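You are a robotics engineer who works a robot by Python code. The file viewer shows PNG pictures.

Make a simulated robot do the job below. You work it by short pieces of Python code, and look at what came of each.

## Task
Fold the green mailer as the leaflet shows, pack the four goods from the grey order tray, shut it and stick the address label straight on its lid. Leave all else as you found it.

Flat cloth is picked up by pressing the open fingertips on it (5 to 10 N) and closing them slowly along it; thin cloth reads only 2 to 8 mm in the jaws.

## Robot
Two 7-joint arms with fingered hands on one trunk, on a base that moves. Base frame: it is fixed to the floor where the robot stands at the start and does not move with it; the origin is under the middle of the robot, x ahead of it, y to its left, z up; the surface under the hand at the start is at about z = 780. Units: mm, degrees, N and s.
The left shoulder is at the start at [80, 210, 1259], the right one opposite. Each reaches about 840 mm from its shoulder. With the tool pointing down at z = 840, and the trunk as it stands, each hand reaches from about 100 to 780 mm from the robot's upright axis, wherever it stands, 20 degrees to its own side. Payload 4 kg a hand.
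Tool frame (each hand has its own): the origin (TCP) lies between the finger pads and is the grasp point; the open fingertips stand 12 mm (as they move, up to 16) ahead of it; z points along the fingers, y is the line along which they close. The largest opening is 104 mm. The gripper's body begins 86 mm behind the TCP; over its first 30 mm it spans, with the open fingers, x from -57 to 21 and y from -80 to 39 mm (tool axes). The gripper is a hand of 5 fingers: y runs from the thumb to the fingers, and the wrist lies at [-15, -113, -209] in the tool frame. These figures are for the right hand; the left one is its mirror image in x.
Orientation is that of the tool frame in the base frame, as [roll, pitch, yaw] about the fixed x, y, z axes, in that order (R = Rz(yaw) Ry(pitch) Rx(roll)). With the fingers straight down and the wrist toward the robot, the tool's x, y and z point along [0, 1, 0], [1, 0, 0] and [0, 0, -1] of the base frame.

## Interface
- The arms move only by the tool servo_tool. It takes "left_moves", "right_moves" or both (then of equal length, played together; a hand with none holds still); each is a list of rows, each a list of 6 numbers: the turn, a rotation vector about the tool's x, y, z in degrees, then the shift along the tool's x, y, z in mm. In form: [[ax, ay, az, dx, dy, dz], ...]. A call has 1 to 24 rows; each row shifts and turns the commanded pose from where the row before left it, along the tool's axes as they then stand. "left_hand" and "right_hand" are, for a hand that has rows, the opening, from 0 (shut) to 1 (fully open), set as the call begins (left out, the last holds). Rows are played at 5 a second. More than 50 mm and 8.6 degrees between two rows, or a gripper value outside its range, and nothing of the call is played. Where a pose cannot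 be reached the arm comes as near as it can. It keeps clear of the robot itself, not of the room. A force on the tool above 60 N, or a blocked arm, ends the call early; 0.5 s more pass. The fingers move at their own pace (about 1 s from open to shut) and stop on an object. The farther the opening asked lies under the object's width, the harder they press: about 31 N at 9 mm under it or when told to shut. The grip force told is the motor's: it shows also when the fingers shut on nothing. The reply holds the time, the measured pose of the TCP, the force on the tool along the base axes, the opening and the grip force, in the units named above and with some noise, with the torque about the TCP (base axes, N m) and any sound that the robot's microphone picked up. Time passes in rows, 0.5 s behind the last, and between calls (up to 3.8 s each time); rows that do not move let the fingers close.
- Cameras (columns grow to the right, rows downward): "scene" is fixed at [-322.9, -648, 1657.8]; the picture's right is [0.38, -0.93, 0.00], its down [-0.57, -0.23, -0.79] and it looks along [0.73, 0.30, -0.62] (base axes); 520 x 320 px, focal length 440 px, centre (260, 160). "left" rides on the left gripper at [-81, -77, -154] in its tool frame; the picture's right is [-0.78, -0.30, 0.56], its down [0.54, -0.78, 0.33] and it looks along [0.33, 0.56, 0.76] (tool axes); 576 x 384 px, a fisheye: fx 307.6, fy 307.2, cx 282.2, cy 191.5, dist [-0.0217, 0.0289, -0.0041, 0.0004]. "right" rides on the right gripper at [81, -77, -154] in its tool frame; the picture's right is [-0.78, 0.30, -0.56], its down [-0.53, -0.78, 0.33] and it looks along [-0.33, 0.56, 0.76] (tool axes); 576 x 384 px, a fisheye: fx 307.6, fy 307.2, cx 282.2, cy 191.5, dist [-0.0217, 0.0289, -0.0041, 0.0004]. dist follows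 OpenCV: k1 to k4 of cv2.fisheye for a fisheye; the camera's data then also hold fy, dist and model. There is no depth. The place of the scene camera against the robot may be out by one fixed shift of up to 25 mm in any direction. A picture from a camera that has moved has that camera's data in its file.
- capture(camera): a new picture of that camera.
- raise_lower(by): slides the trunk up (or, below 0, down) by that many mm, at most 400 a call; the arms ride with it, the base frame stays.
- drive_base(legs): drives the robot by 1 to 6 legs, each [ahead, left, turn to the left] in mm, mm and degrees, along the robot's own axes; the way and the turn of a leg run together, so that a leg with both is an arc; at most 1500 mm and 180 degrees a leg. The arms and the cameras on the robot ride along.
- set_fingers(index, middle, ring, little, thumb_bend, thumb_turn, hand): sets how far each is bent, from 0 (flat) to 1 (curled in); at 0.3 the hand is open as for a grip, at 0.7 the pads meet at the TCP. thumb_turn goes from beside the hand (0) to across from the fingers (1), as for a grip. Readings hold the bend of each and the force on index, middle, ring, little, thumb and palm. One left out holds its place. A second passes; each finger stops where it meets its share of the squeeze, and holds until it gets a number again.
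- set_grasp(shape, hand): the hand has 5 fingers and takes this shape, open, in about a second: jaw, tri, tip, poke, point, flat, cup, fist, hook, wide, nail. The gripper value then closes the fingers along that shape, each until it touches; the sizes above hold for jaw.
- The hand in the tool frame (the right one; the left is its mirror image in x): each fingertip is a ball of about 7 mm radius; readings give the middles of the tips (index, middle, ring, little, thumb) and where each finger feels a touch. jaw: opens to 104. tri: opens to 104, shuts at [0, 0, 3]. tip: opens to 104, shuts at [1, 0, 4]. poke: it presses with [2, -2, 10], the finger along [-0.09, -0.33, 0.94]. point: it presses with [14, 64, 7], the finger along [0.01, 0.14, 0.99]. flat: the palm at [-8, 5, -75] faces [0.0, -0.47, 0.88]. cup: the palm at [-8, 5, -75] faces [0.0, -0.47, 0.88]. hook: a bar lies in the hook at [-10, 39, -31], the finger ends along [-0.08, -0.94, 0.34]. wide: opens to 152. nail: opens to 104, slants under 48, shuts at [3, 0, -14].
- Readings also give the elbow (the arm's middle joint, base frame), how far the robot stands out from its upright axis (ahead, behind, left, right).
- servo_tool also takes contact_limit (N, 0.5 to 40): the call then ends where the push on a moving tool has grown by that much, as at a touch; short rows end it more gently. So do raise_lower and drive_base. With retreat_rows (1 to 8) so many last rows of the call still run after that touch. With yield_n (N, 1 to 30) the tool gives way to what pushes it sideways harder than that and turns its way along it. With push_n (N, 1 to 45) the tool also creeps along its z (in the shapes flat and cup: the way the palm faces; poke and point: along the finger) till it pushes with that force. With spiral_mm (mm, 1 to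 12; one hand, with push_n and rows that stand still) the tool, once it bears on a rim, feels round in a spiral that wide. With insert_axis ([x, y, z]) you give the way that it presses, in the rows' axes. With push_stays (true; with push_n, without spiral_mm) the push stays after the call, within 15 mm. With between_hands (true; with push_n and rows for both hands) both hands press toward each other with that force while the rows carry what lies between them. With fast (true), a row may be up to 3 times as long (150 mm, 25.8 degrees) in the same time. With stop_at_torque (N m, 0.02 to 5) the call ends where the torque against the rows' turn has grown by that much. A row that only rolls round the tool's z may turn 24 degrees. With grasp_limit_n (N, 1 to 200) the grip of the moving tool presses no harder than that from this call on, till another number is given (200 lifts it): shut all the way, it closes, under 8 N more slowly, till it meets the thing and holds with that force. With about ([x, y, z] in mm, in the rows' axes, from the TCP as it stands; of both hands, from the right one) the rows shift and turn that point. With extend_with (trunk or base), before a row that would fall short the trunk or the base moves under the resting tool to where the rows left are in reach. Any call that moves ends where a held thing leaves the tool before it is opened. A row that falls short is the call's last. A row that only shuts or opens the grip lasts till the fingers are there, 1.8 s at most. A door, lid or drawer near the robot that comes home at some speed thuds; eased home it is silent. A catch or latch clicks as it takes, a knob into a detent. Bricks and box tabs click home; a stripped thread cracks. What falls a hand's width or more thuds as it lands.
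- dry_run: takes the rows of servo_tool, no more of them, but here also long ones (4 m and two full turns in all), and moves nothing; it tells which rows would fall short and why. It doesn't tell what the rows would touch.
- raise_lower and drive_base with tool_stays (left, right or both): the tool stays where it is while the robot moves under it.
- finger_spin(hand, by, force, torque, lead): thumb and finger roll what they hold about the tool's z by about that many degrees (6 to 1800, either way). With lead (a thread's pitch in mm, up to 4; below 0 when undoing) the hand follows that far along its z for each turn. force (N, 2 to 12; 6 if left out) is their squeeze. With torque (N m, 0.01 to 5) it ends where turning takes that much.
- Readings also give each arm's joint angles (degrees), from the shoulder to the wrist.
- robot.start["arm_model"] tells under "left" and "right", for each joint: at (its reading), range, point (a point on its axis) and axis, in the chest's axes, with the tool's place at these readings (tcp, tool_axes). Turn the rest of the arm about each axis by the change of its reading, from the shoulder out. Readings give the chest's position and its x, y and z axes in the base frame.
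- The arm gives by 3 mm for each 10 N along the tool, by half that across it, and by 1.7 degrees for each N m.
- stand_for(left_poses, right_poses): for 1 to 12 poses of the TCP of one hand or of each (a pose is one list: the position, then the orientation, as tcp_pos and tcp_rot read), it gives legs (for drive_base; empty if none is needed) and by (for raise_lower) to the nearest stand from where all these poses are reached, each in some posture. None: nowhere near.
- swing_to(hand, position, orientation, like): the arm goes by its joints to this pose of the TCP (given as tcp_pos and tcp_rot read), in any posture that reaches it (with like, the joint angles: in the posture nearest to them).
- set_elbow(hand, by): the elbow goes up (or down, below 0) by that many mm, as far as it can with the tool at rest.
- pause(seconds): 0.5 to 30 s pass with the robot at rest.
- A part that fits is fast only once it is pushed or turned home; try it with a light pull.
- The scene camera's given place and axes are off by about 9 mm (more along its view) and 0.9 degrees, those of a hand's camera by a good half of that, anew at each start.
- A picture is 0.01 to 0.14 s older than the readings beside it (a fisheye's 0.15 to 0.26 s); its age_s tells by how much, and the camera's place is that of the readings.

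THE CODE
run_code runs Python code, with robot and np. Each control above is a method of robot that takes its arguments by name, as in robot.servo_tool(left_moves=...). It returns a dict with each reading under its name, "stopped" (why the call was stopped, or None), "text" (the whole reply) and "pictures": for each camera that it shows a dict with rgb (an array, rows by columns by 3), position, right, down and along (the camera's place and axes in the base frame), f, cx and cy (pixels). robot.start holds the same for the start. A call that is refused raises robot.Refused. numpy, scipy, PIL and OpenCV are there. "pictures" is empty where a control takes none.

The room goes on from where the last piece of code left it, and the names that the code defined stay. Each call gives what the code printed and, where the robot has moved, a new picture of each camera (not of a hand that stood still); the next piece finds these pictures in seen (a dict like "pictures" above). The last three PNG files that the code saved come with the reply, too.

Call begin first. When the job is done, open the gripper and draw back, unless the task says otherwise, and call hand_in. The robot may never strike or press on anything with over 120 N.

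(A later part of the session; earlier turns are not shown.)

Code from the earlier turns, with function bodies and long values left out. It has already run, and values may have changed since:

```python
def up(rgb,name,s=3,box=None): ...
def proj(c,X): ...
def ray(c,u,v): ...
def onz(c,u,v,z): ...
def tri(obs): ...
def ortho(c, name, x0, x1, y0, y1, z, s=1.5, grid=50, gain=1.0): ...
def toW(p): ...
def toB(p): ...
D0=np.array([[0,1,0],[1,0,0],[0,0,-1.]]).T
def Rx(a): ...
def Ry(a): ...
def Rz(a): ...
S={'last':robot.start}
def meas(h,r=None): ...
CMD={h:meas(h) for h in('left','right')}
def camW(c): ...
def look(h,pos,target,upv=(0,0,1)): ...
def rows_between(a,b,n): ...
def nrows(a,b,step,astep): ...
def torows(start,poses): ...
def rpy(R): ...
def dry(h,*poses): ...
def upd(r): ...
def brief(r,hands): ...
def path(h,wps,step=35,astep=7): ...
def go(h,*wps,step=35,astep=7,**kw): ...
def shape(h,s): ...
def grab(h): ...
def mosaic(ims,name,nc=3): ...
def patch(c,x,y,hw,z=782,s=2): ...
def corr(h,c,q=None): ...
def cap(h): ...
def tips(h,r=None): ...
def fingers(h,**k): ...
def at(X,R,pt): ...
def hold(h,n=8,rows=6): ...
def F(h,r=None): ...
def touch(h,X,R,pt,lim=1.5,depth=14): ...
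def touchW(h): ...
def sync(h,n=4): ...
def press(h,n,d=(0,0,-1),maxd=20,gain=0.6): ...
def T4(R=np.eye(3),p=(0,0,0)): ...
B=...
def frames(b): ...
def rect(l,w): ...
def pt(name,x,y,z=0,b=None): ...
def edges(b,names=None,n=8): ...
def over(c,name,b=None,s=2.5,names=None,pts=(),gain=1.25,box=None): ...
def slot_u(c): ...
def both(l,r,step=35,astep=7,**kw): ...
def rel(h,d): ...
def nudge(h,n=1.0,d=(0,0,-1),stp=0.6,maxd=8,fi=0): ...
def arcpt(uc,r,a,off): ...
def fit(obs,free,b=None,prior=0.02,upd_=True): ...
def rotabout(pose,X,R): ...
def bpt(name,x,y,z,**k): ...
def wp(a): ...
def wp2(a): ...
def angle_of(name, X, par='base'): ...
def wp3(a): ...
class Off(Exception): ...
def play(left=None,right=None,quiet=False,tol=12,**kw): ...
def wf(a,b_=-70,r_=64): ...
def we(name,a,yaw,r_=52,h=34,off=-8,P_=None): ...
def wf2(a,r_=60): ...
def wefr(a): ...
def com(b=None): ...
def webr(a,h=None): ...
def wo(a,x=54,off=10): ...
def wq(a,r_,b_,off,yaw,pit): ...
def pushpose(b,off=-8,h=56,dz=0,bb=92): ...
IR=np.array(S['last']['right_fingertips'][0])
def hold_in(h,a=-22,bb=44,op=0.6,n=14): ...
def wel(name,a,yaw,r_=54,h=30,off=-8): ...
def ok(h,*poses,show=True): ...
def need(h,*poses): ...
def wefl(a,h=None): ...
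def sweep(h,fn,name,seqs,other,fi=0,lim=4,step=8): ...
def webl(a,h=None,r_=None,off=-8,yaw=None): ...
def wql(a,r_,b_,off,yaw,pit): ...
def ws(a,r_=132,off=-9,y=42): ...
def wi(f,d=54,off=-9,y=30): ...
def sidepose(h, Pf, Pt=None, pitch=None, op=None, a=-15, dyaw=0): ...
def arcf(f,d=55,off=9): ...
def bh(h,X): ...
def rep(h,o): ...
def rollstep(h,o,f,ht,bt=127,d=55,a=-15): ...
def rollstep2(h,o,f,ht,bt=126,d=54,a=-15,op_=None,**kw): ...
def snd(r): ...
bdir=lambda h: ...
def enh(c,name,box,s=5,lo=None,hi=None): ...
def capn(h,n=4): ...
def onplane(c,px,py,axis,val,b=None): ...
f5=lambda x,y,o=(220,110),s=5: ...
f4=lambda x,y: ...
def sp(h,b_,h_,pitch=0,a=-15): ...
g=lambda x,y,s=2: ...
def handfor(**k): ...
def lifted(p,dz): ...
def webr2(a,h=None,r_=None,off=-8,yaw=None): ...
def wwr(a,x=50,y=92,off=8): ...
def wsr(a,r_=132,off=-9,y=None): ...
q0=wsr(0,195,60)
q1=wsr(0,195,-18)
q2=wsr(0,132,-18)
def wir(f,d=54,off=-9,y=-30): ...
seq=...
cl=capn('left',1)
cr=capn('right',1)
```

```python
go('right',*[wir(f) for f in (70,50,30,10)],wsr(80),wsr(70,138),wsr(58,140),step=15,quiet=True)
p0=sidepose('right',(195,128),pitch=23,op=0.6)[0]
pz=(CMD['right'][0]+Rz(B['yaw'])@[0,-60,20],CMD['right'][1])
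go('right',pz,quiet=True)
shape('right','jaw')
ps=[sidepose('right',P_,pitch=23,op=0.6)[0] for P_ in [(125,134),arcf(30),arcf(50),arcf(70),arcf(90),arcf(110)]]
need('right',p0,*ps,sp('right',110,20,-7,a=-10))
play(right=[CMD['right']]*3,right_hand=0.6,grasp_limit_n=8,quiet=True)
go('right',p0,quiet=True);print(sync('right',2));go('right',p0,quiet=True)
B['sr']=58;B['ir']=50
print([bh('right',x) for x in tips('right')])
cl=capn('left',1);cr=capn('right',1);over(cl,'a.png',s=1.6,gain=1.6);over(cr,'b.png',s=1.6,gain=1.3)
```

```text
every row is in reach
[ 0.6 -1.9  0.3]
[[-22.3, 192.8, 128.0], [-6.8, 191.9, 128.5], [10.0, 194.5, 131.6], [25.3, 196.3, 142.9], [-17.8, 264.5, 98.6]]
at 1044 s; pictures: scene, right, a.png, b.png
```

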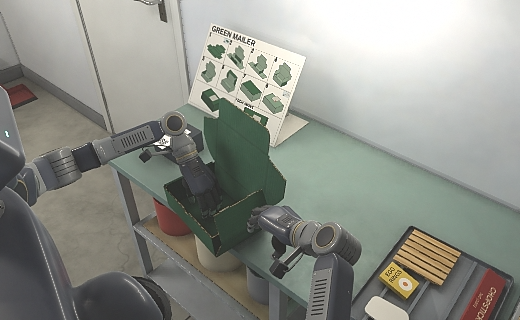

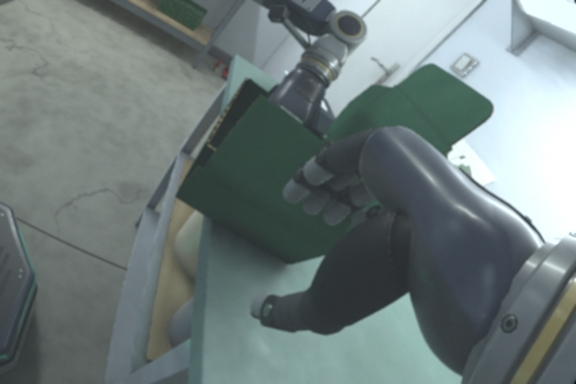

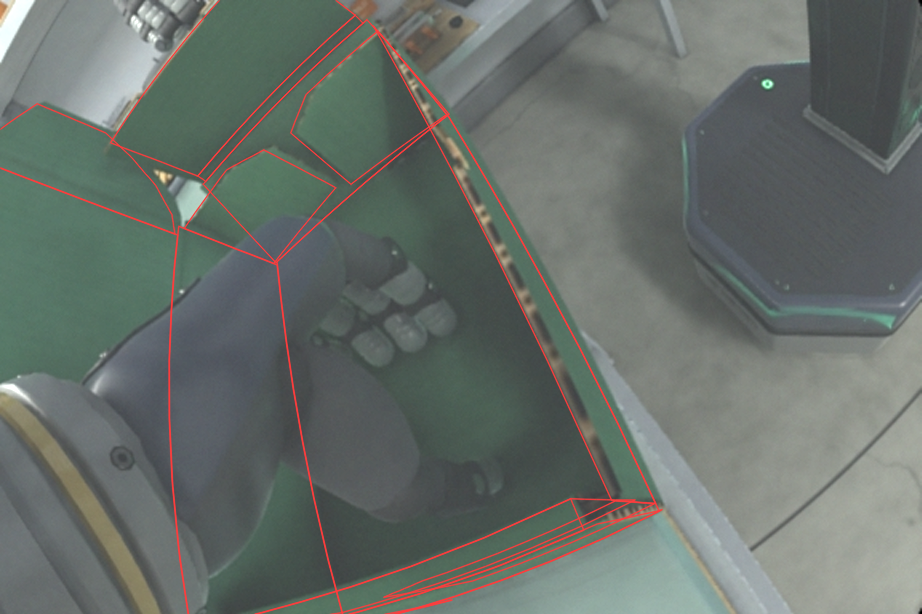

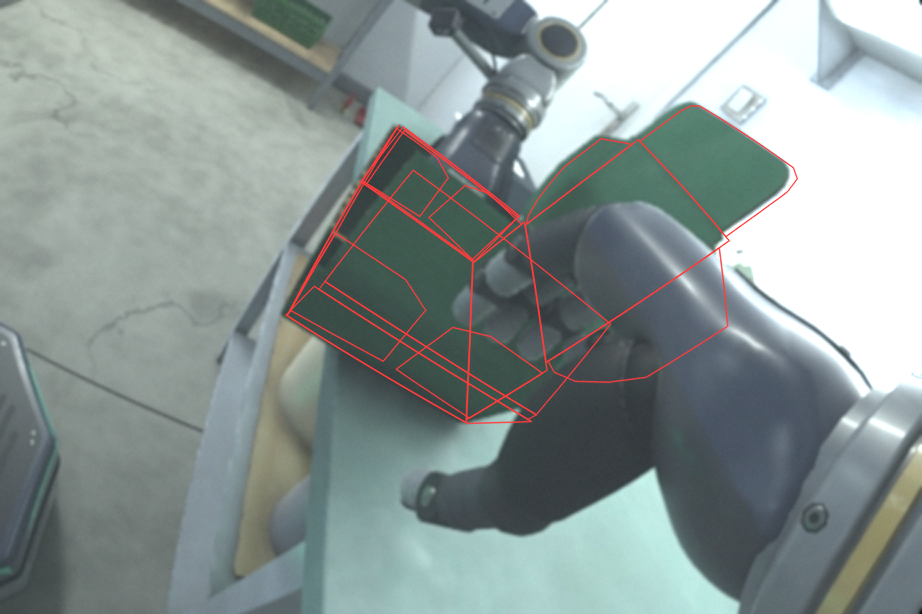

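```python
good=True
for p in ps[:4]+[sidepose('right',arcf(f),pitch=23,op=0.6)[0] for f in (82,92,101,110)]:
    go('right',p,step=8,quiet=True);r=rep('right','left')
    if max(r['right_finger forces'])>5 or F('left')[2]<8: good=False;break
if good:
    for f,ht in [(120,37),(130,35),(140,32),(150,27)]:
        r=rollstep2('right','left',f,ht,bt=127,d=57)
        if max(r['right_finger forces'])>6 or F('left')[2]<8: break
B['sr']=90;B['ir']=150
print([bh('right',x) for x in tips('right')])
cl=capn('left',1);cr=capn('right',1);over(cl,'a.png',s=1.6,gain=1.6);over(cr,'b.png',s=1.6,gain=1.3)
```

```text
ff [0.1, 0.1, 0.1, 0.0, 0.1, 0.1] w 63.6 touch [] F [-0.5  0.3 -0.2] [-0.9 -0.2 15.1]
 ff [0.4, 0.0, 0.0, 0.0, 0.1, 0.0] w 63.9 touch [[-25.5, 87.4, 128.7], None, None, None, None] F [-0.1  0.4  0.5] [ 0.6  0.  16.2]
 ff [0.5, 0.0, 0.1, 0.0, 0.0, 0.1] w 64.1 touch [[-26.9, 71.0, 117.7], None, None, None, None] F [-0.   0.4  0.5] [ 0.1 -0.3 15.5]
 ff [0.0, 1.1, 0.0, 0.1, 0.0, 0.0] w 61.9 touch [None, [-8.0, 60.8, 101.5], None, None, None] F [-0.7 -0.5  0.8] [-0.4  0.3 15.7]
 ff [0.1, 1.2, 0.0, 0.1, 0.0, 0.1] w 62.3 touch [None, [-7.3, 55.2, 91.2], None, None, None] F [ 1.1 -1.3  1.5] [ 0.2  0.5 15.7]
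 ff [0.0, 1.3, 0.0, 0.0, 1.2, 0.0] w 62.4 touch [None, [-6.3, 52.4, 79.4], None, None, [-17.7, 121.3, 57.2]] F [-1.5 -1.9  1.9] [ 0.1  0.6 16.3]
 ff [0.0, 1.4, 0.0, 0.0, 2.2, 0.1] w 62.3 touch [None, [-3.7, 51.2, 72.6], None, None, [-15.7, 122.1, 50.4]] F [ 0.9 -2.6  2.2] [-0.9  0.1 16. ]
 ff [1.2, 0.4, 0.0, 0.0, 2.9, 0.0] w 61.5 touch [[-23.3, 57.3, 64.5], [-4.8, 52.5, 63.8], None, None, [-17.9, 121.5, 41.6]] F [-0.1 -1.9  1. ] [-0.3  0.4 16. ]
120 0.57 17.4 ff [0.9, 0.0, 1.0, 0.0, 0.6, 0.0] w 57.6 touch [[-23.2, 59.6, 52.0], None, [12.1, 61.8, 52.5], None, [-16.1, 120.6, 36.7]] F [ 0.3 -0.8  1.4] [-0.4  0.1 16.1]
130 0.51 12.3 ff [1.6, 0.0, 0.1, 0.0, 1.2, 0.1] w 52.6 touch [[-21.7, 63.9, 45.1], None, None, None, [-16.7, 120.7, 37.6]] F [ 0.2 -0.7  2.5] [-0.4 -1.  15.4]
140 0.44 8.1 ff [1.2, 0.7, 0.1, 0.0, 1.4, 0.1] w 45.2 touch [[-23.1, 70.6, 37.2], [-6.5, 70.5, 36.6], None, None, [-18.1, 121.2, 33.6]] F [ 0.9 -0.8  2.9] [-0.1  0.6 15.3]
150 0.37 6.5 ff [1.1, 0.2, 0.0, 0.0, 0.9, 0.0] w 40.3 touch [[-21.4, 78.0, 29.5], None, None, None, [-15.0, 120.5, 28.3]] F [-0.8 -0.1  2.2] [-0.7  0.3 15.7]
[[-21.4, 73.0, 33.3], [-4.4, 73.1, 35.4], [11.1, 71.9, 37.0], [27.0, 77.5, 49.3], [-15.5, 127.5, 28.3]]
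at 1065 s; pictures: scene, right, a.png, b.png
```

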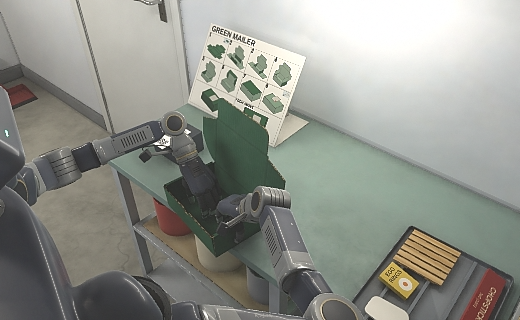

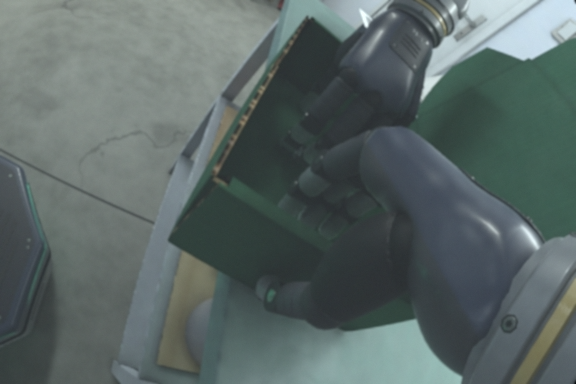

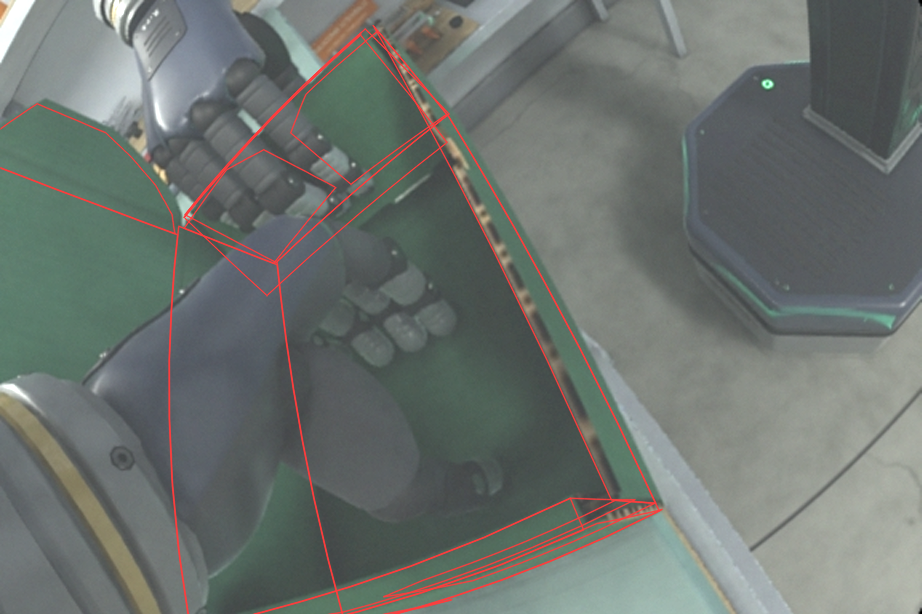

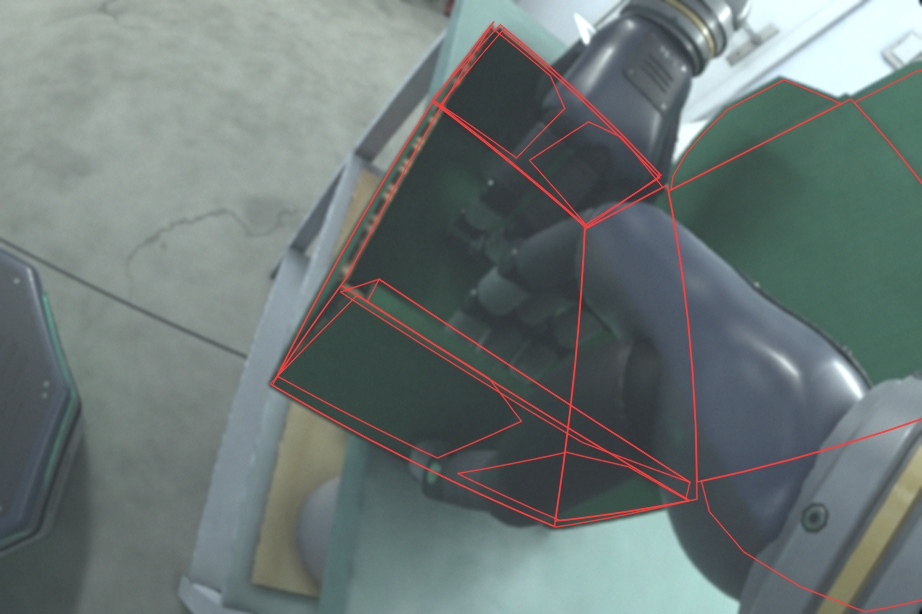

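```python
go('right',sp('right',106,25,0,a=-11),sp('right',108,20.5,-7,a=-8),step=4,astep=3,quiet=True,contact_limit=6);rep('right','left')
print([bh('right',x) for x in tips('right')])
for n in [10,20,31]:
    r=play(right=[CMD['right']]*6,right_hand=0.0,grasp_limit_n=n,quiet=True);snd(r);print(n,end='');r=rep('right','left');snd(r)
    if r['right_gripper_width']<14: break
print([bh('right',x) for x in tips('right')])
cl=capn('left',2);cr=capn('right',2);enh(cl,'a.png',(90,0,330,200),4,hi=130);enh(cr,'b.png',(150,130,400,350),4,hi=130)
```

```text
t=1067 stop=stopped in row 5 (right hand): the held thing left the tool; the commanded pose is now the measured one
  right: p=[ 404.3 -171.3  811.4] err=[-3.1  4.6  5.4] F=[-0.1  1.3  0.8] w=39.2 ff=[0.6, 0.8, 0.1, 0.0, 0.0, 0.0]
  > right joints allow a turn about the tool's z of: [200.0, -130.0]
  > stopped in row 5 (right hand): the held thing left the tool; the commanded pose is now the measured one
 ff [0.4, 1.0, 0.0, 0.0, 0.1, 0.0] w 40.2 touch [[-18.2, 82.4, 22.4], [-0.8, 81.3, 22.5], None, None, None] F [1.8 1.9 0.9] [-0.6  1.1 15.1]
[[-18.3, 77.0, 25.9], [-0.9, 76.2, 25.8], [14.6, 75.9, 28.8], [31.3, 73.9, 41.2], [-11.8, 130.2, 26.2]]
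10 ff [1.6, 0.3, 0.0, 0.1, 7.9, 0.0] w 27.5 touch [[-17.5, 91.9, 23.5], [-0.4, 91.9, 23.7], None, None, [-11.8, 119.2, 27.0]] F [-1.1 -5.3  0.8] [ 0.3  0.7 15.4]
20 ff [5.7, 3.7, 1.1, 0.0, 18.1, 0.1] w 23.1 touch [[-18.5, 93.3, 24.4], [-1.0, 94.0, 23.6], [16.7, 94.0, 27.5], None, [-12.0, 119.2, 27.0]] F [-1.8 -7.3  0.8] [ 0.3  0.9 15.5]
31 ff [11.1, 4.9, 1.8, 0.0, 25.5, 0.1] w 10.2 touch [[-17.8, 101.6, 23.9], [1.4, 102.2, 25.9], [16.5, 102.3, 27.7], None, [-11.1, 112.3, 26.0]] F [ 0.1 -8.1 -0.1] [-0.   4.6 16.1]
[[-16.5, 97.6, 24.2], [0.9, 97.8, 25.0], [17.2, 97.3, 28.4], [31.8, 95.3, 39.1], [-11.2, 115.6, 26.3]]
at 1074 s; pictures: scene, right, a.png, b.png
```

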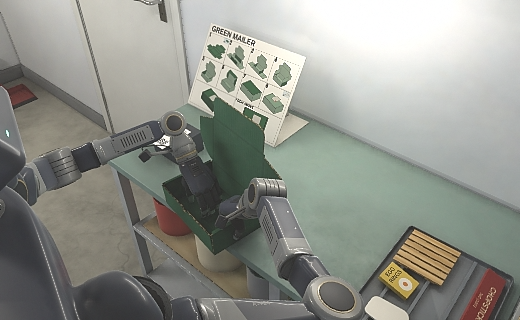

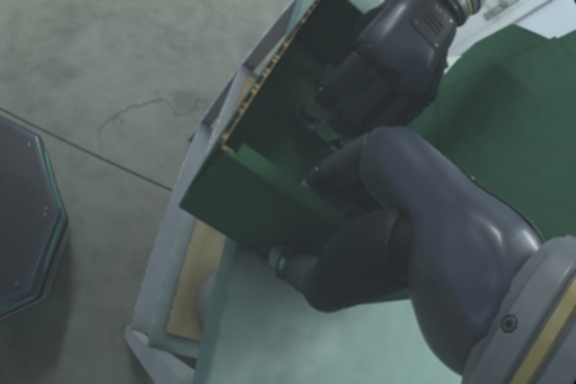

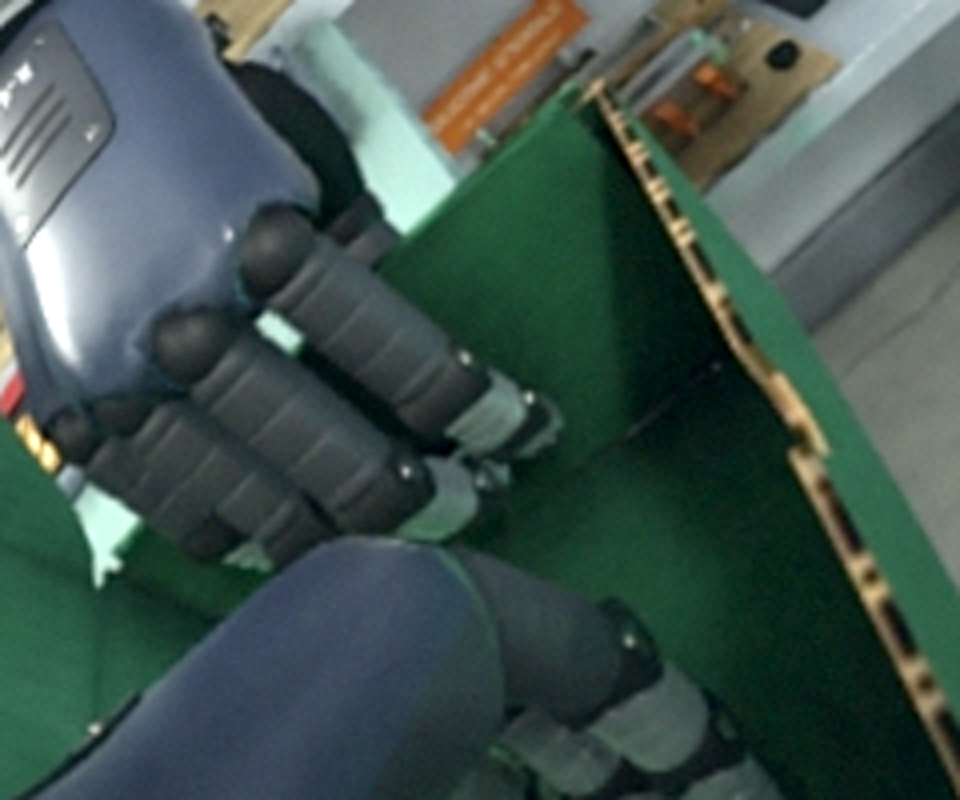

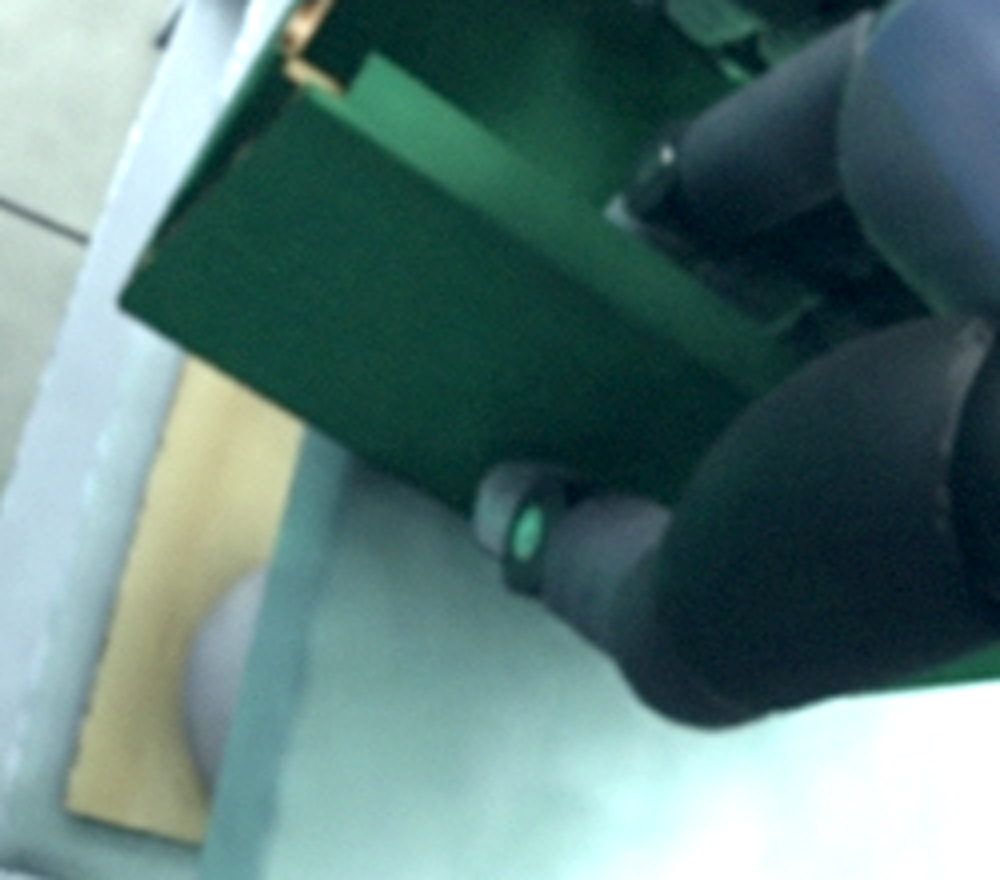

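```python
print(r['text'][:200])
r=go('right',rel('right',bdir('right')*2.0),quiet=True);snd(r);r=rep('right','left');snd(r)
r=play(right=[CMD['right']]*4,right_hand=0.4,quiet=True);snd(r);r=rep('right','left');snd(r)
cl=capn('left',3);cr=capn('right',3);enh(cl,'a.png',(90,0,330,200),4,hi=130);enh(cr,'b.png',(150,130,400,350),4,hi=130)
```

```text
t: 1074.1
left_tcp_pos: [389.1, -160.6, 795.3]
left_tcp_rot: [179.9, -0.1, -29.7]
left_wrist_force: [1.5, 4.3, 16.1]
left_mean force: [1.85, 3.78, 15.63]
left_still pressing with: 16
left_torque: [0.0
 ff [11.6, 6.6, 2.6, 0.1, 25.1, 0.0] w 9.3 touch [[-18.2, 102.5, 25.2], [2.4, 102.1, 25.5], [16.7, 102.4, 27.7], None, [-11.3, 112.4, 27.2]] F [ 0.9 -4.3 -0.1] [-0.5  3.5 15.6]
  SOUND heard: click, click
 ff [0.1, 0.0, 0.0, 0.1, 0.0, 0.0] w 40.6 touch [] F [ 0.8 -0.1  0. ] [ 0.6  3.1 16.6]
at 1079 s; pictures: scene, right, a.png, b.png
```

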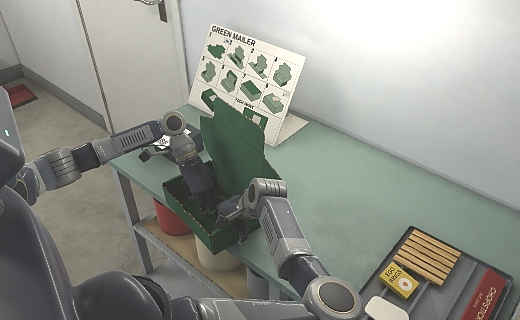

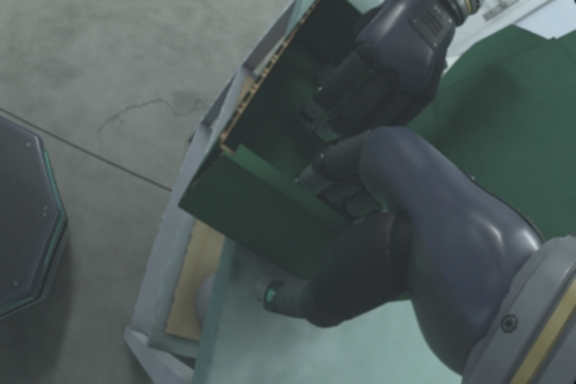

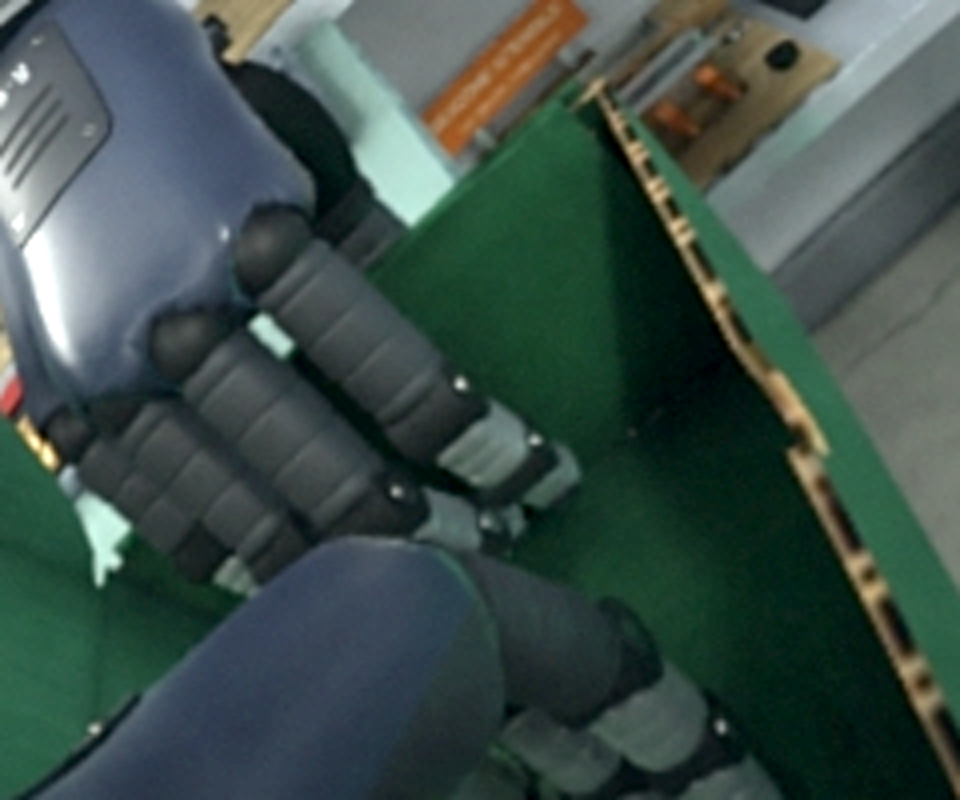

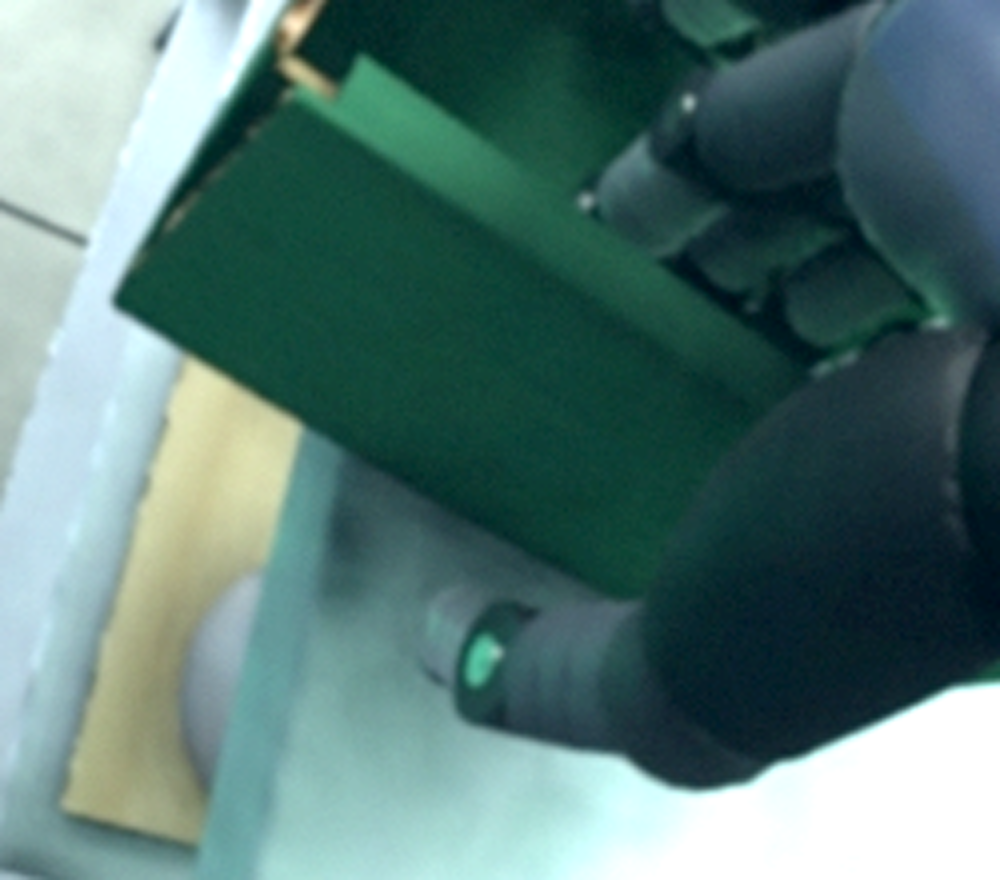

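```python
d=Rz(B['yaw'])@[0,6.4,0];B['u']+=d[0];B['v']+=d[1];B['ir']=180
print(sync('right',2))
go('right',sp('right',114,33,0,a=-8),step=5,astep=3,quiet=True)
r=play(right=[CMD['right']]*5,right_hand=0.0,grasp_limit_n=14,quiet=True);snd(r);rep('right','left')
CMD['left']=meas('left')
r=go('left',rel('left',[0,0,25]),rel('left',[0,0,125]),step=20,quiet=True);snd(r)
pl=(CMD['left'][0]+[-110,40,30],Rz(-70)@D0);need('left',pl);go('left',pl,quiet=True);print(sync('left',2))
Tg=np.linalg.inv(T4(CMD['right'][1],CMD['right'][0]))@frames(B)['base']
tg=dict(u=478,v=-200,yaw=0)
need('right',handfor(**tg))
r=go('right',rel('right',[0,0,3]),lifted(handfor(**tg),3),handfor(**tg),step=12,astep=2,quiet=True);snd(r)
B.update(tg);rep('right','left')
cr=capn('right',2);cl=capn('left',2);over(cl,'a.png',s=2,gain=1.5);over(cr,'b.png',s=2,gain=1.5)
```

```text
[ 1.6 -2.8 -2.3]
 ff [5.4, 4.2, 2.0, 3.0, 13.0, 0.0] w 3.1 touch [[-17.2, 110.1, 33.8], [-0.2, 109.4, 34.6], [16.4, 110.3, 38.6], [32.6, 109.6, 49.0], [-10.6, 119.5, 34.9]] F [2.  1.2 0.6] [ 0.2  2.6 15.8]
every row is in reach
[-0.7  0.2 -7.6]
every row is in reach
 ff [7.8, 3.5, 1.0, 0.3, 13.8, 0.0] w 3.0 touch [[-16.1, 106.5, 34.0], [1.2, 108.4, 34.9], [16.9, 111.1, 40.3], [31.5, 111.8, 51.0], [-10.0, 117.9, 36.3]] F [-0.5 -1.6  1.7] [-0.3  0.5  0. ]
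at 1092 s; pictures: scene, right, left, a.png, b.png
```

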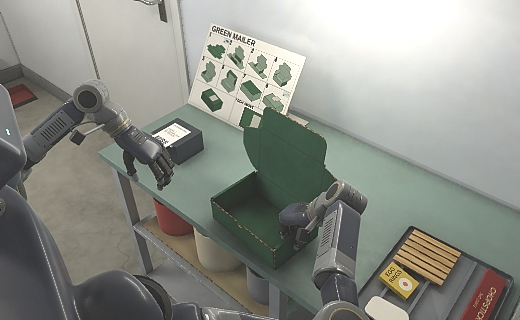

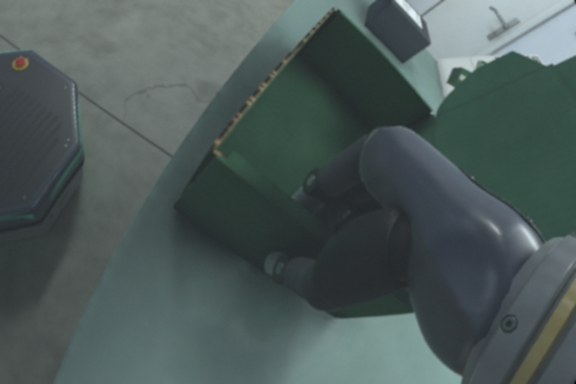

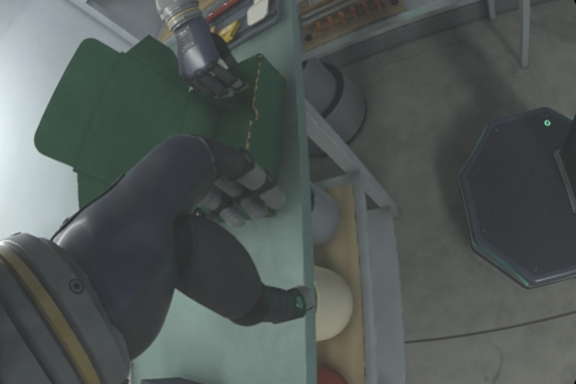

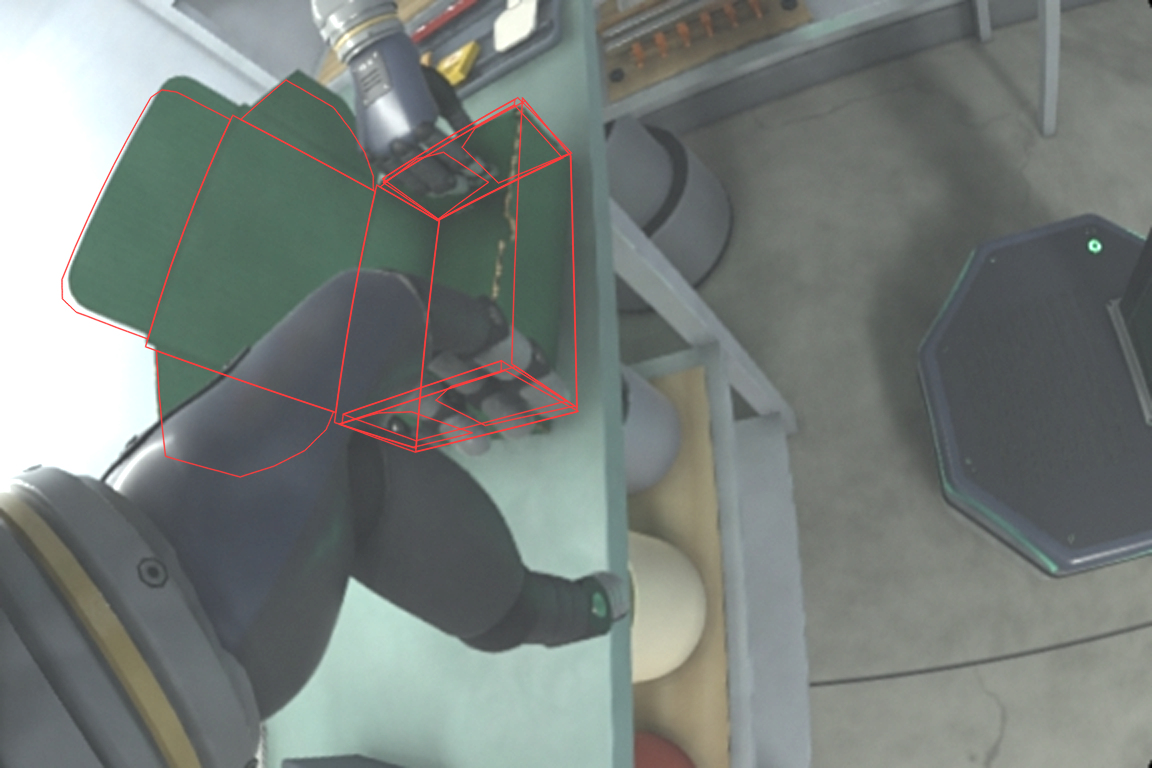

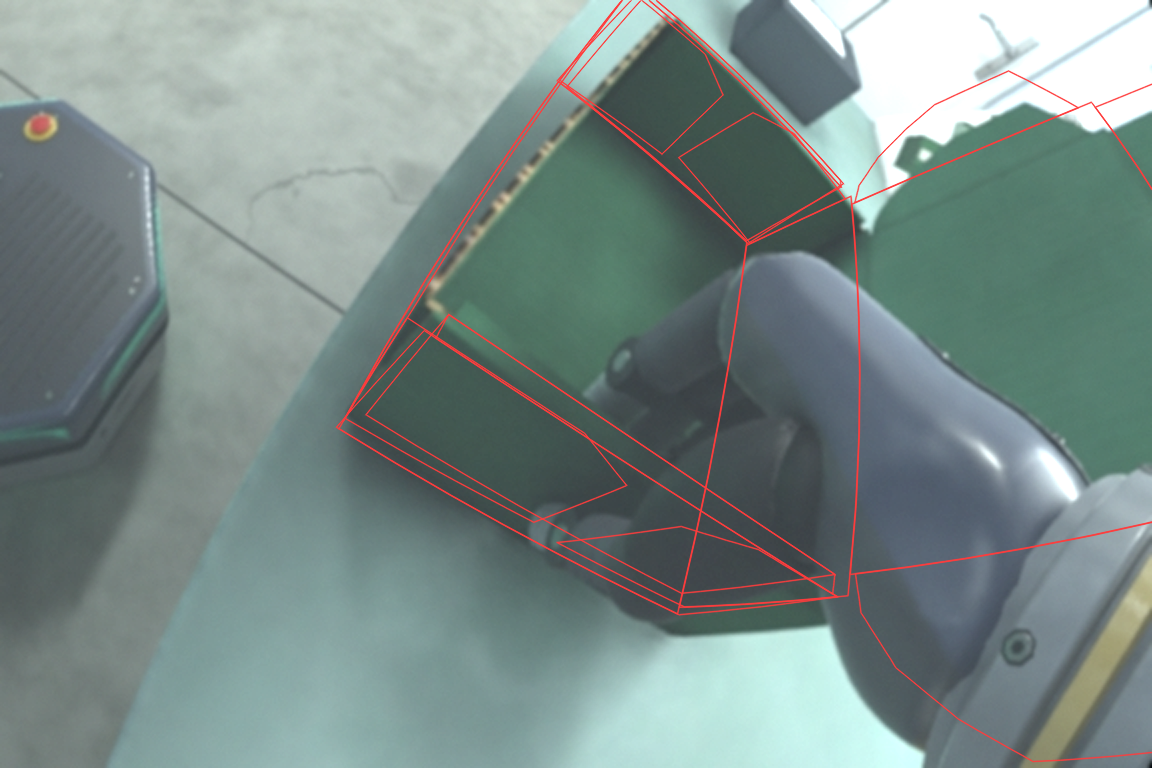

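```python
go('right',rotabout(CMD['right'],CMD['right'][0],Rz(5)),step=5,astep=1.5,quiet=True)
r=play(right=[CMD['right']]*3,right_hand=0.4,quiet=True);snd(r)
go('right',rel('right',[0,0,100]),step=20,quiet=True)
pr=(np.array([400,-380,980.]),Rz(55)@D0);need('right',pr);go('right',pr,quiet=True);print(sync('right',2))
cr=capn('right',2);cl=capn('left',2);over(cl,'a.png',s=2,gain=1.5);over(cr,'b.png',s=2,gain=1.5)
```

```text
every row is in reach
[-1.   1.5 -0.2]
at 1100 s; pictures: scene, right, a.png, b.png
```

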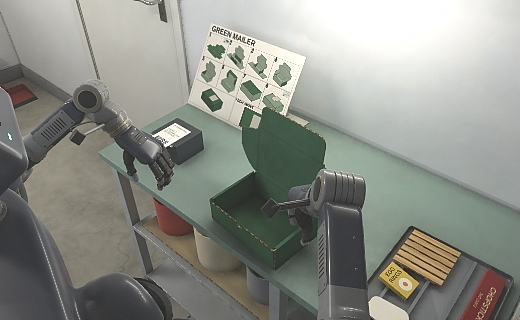

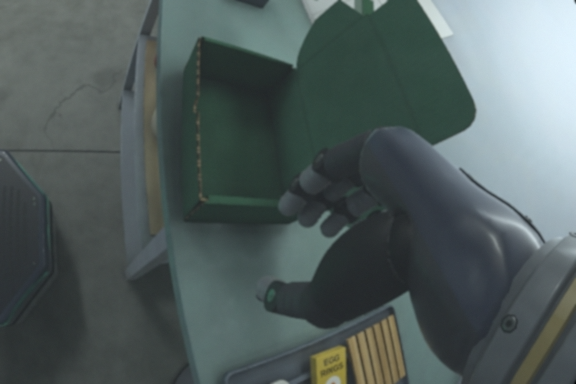

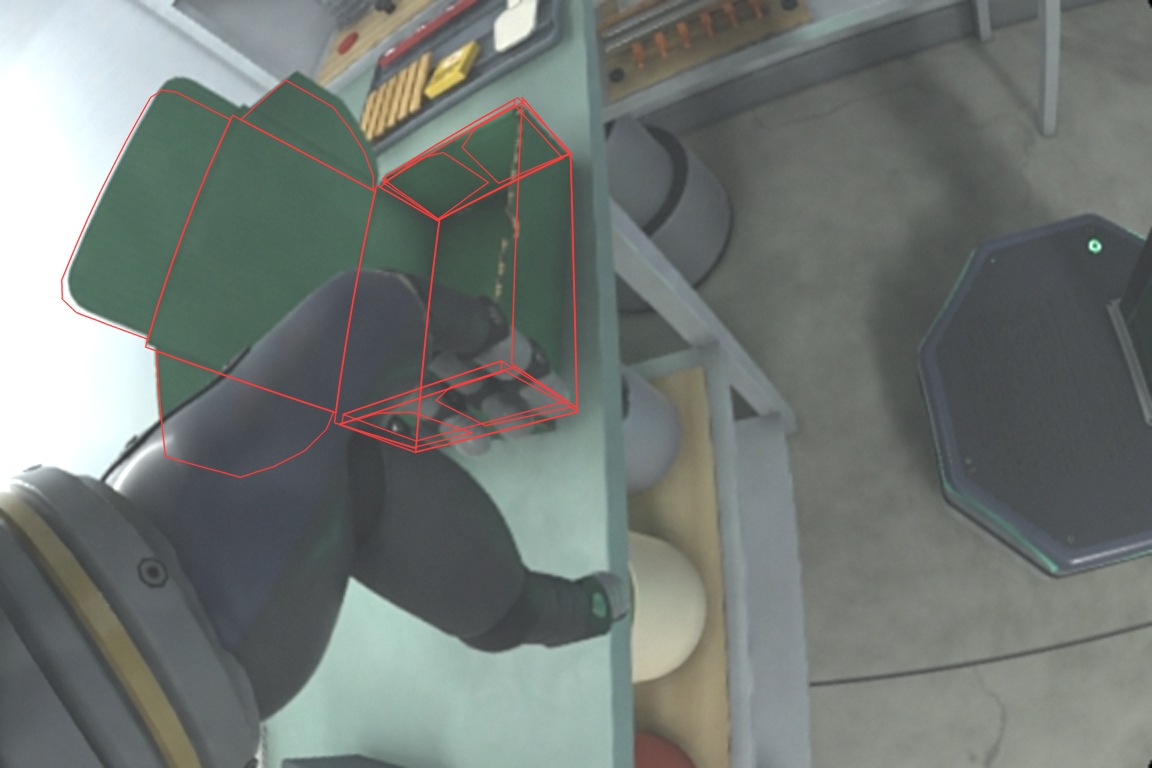

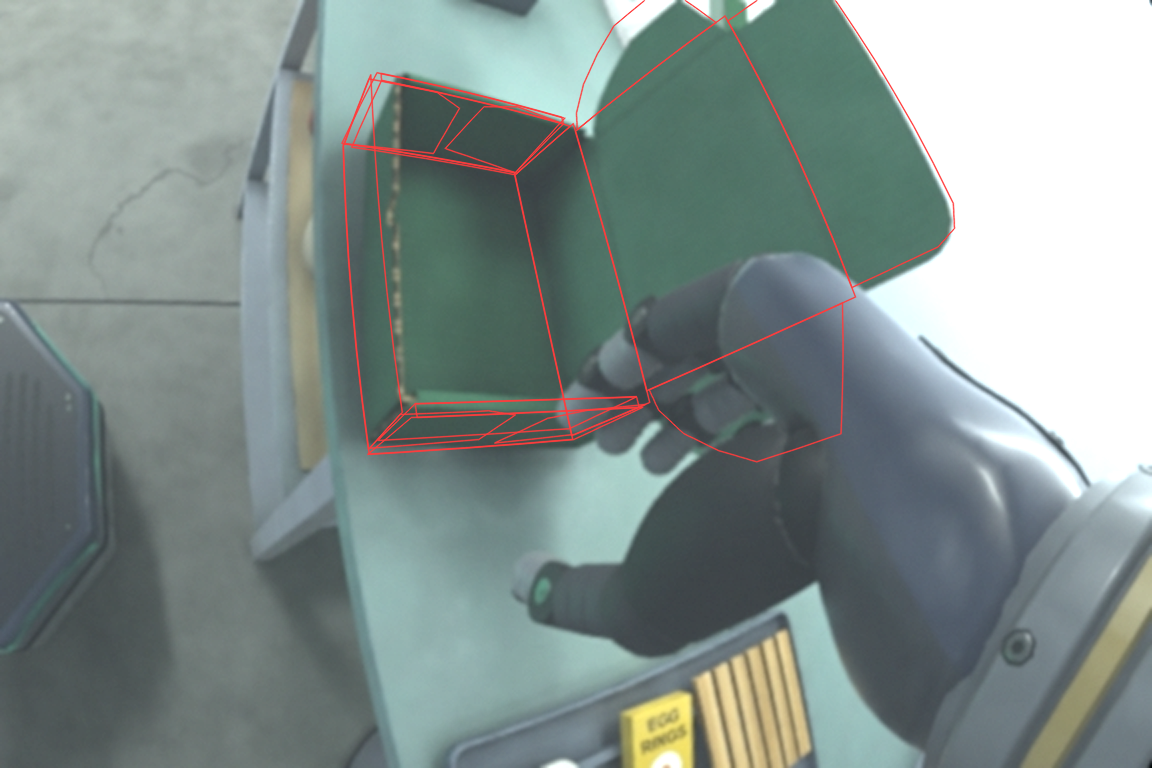

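```python
obs=[(cr,'base',-77,-118.7,*g(369,442)),(cr,'base',77,-118.7,*g(575,446)),(cr,'front',76,114.5,*g(401,403)),(cr,'front',76,-114.5,*g(399,80)),(cr,'base',-77,118,*g(365,142)),(cr,'back',76,114.5,*g(590,137)),(cr,'lid',149,106.5,*g(722,28)),(cr,'wl',65,-119,*g(682,0)),
(cl,'base',-77,-118.7,*g(568,153)),(cl,'front',76,114.5,*g(520,108)),(cl,'wr',65,119,*g(299,70)),(cl,'lid',149,-106.5,*g(246,105)),(cl,'lid',149,106.5,*g(150,341))]
b=fit(obs,['u','v','yaw','z','front','back','lid','wl','wr'],upd_=False);B.update(b);B['z']=782
print(S['last']['robot x, y, heading'],S['last']['stands out'],toW(S['last']['right_elbow']),toW(S['last']['left_elbow']))
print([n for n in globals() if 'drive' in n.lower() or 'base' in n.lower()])
c=seen['scene'];up(c['rgb'],'c.png',4,(340,190,520,320))
```

```text
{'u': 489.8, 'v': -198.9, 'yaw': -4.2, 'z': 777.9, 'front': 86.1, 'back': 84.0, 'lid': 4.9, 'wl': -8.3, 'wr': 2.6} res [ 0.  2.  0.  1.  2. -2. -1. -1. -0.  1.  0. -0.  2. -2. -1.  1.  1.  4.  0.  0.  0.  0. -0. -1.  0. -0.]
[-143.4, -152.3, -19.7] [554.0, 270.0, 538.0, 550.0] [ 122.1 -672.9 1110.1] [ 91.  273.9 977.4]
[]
at 1100 s; pictures: c.png
```

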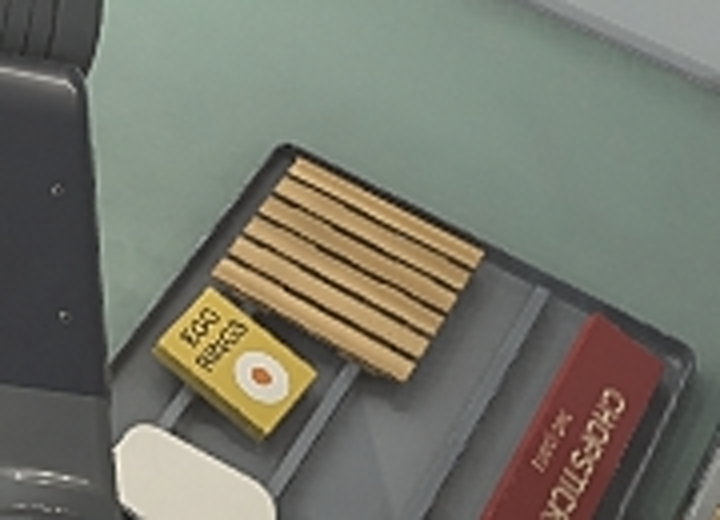

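```python
v1=(np.array([400,-560,1000.]),Rz(-25)@D0)
need('right',v1)
go('right',v1,quiet=True);sync('right',1);print(toW(S['last']['right_elbow']))
T1=capn('right',3);up(T1['rgb'],'a.png',2)
v2=(np.array([520,-580,950.]),Rz(-50)@D0)
if ok('right',v2):
    go('right',v2,quiet=True);sync('right',1);print(toW(S['last']['right_elbow']))
    T2=capn('right',3);up(T2['rgb'],'b.png',2)
```

```text
every row is in reach
[  36.3 -689.4 1169.2]
every row is in reach
[ 169.1 -644.6 1142. ]
at 1105 s; pictures: scene, right, a.png, b.png
```

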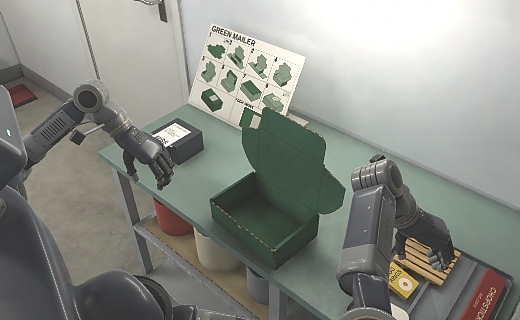

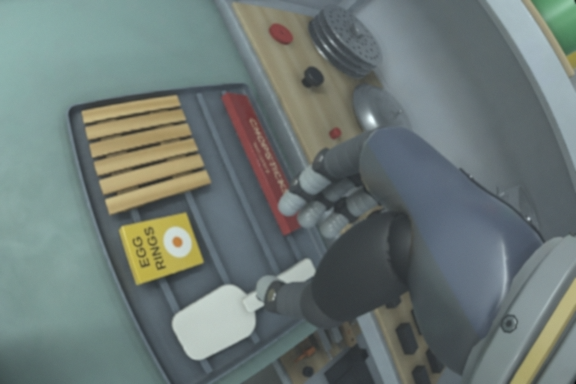

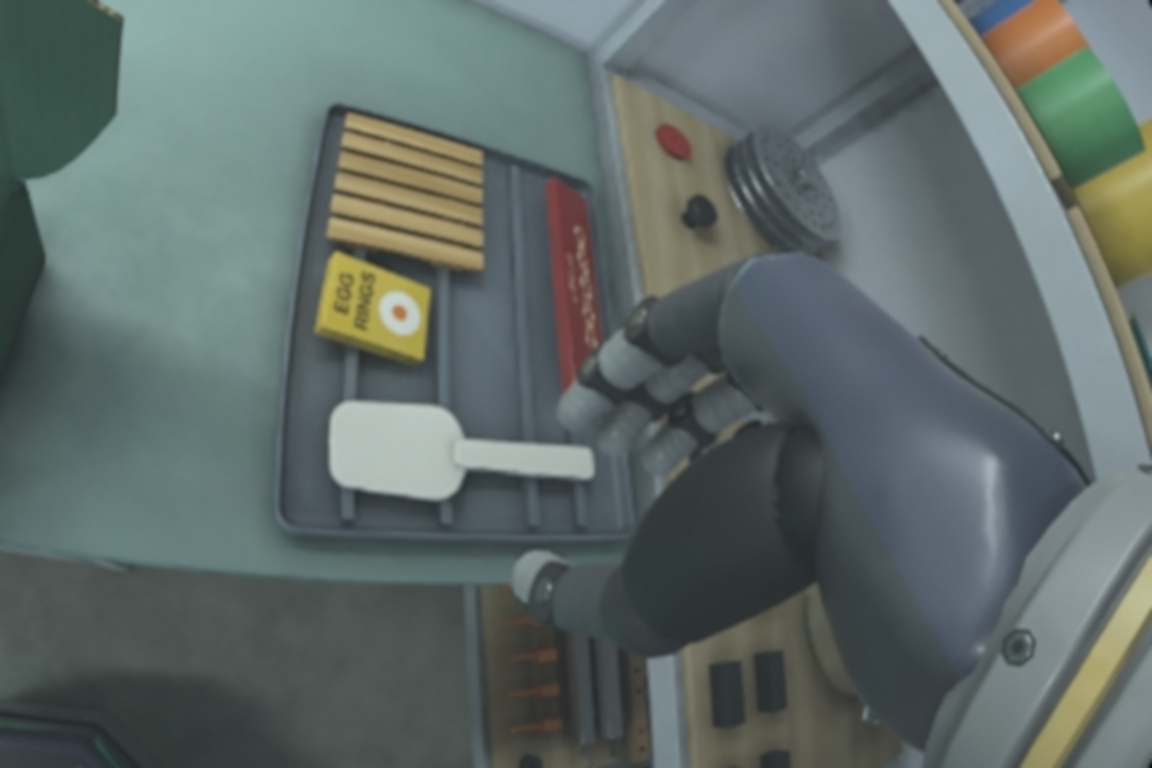

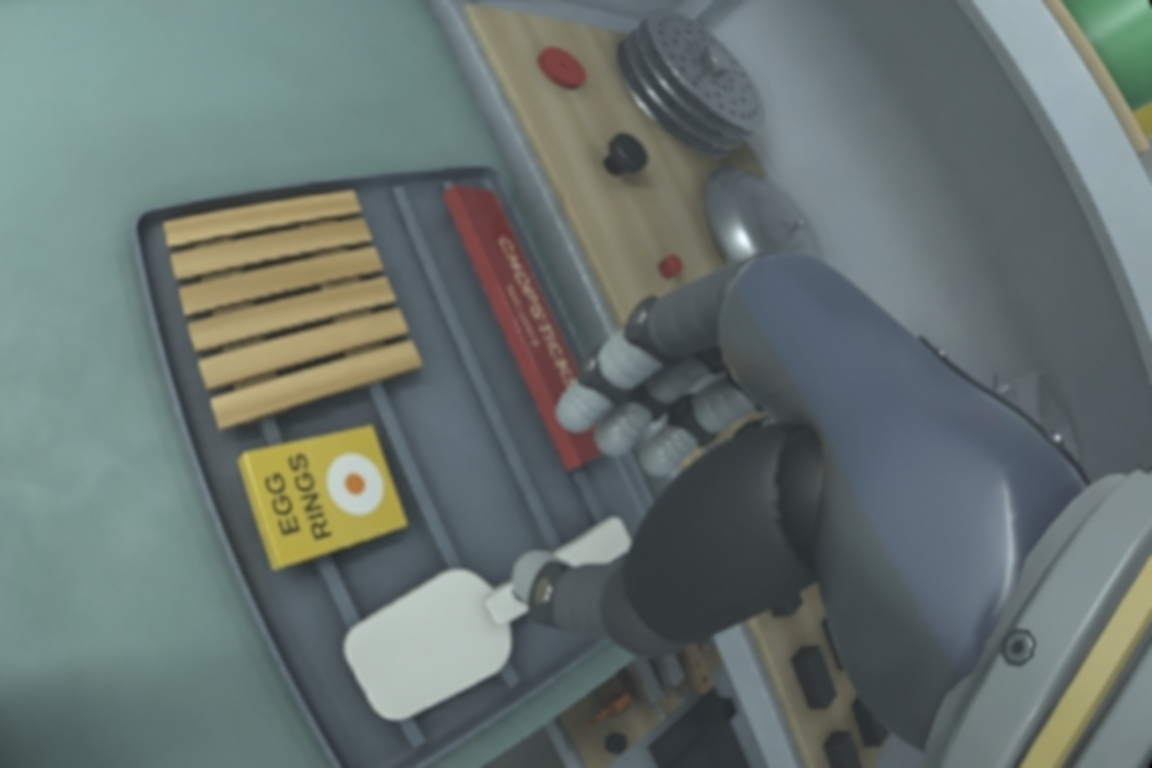

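```python
v3=(np.array([470,-640,930.]),Rz(10)@Ry(-12)@D0)
print(v3[0]+v3[1]@np.array([-58,40,-60]))
if ok('right',v3):
    go('right',v3,quiet=True);sync('right',1);print(toW(S['last']['right_elbow']))
    T3=capn('right',3);up(T3['rgb'],'c.png',2)
up(T1['rgb'],'a.png',4.5,(130,45,330,275));up(T2['rgb'],'b.png',3.6,(60,75,330,370))
```

```text
[ 506.3 -692.5  997. ]
every row is in reach
[  17.1 -689.8 1060.7]
at 1108 s; pictures: scene, right, c.png, a.png, b.png
```

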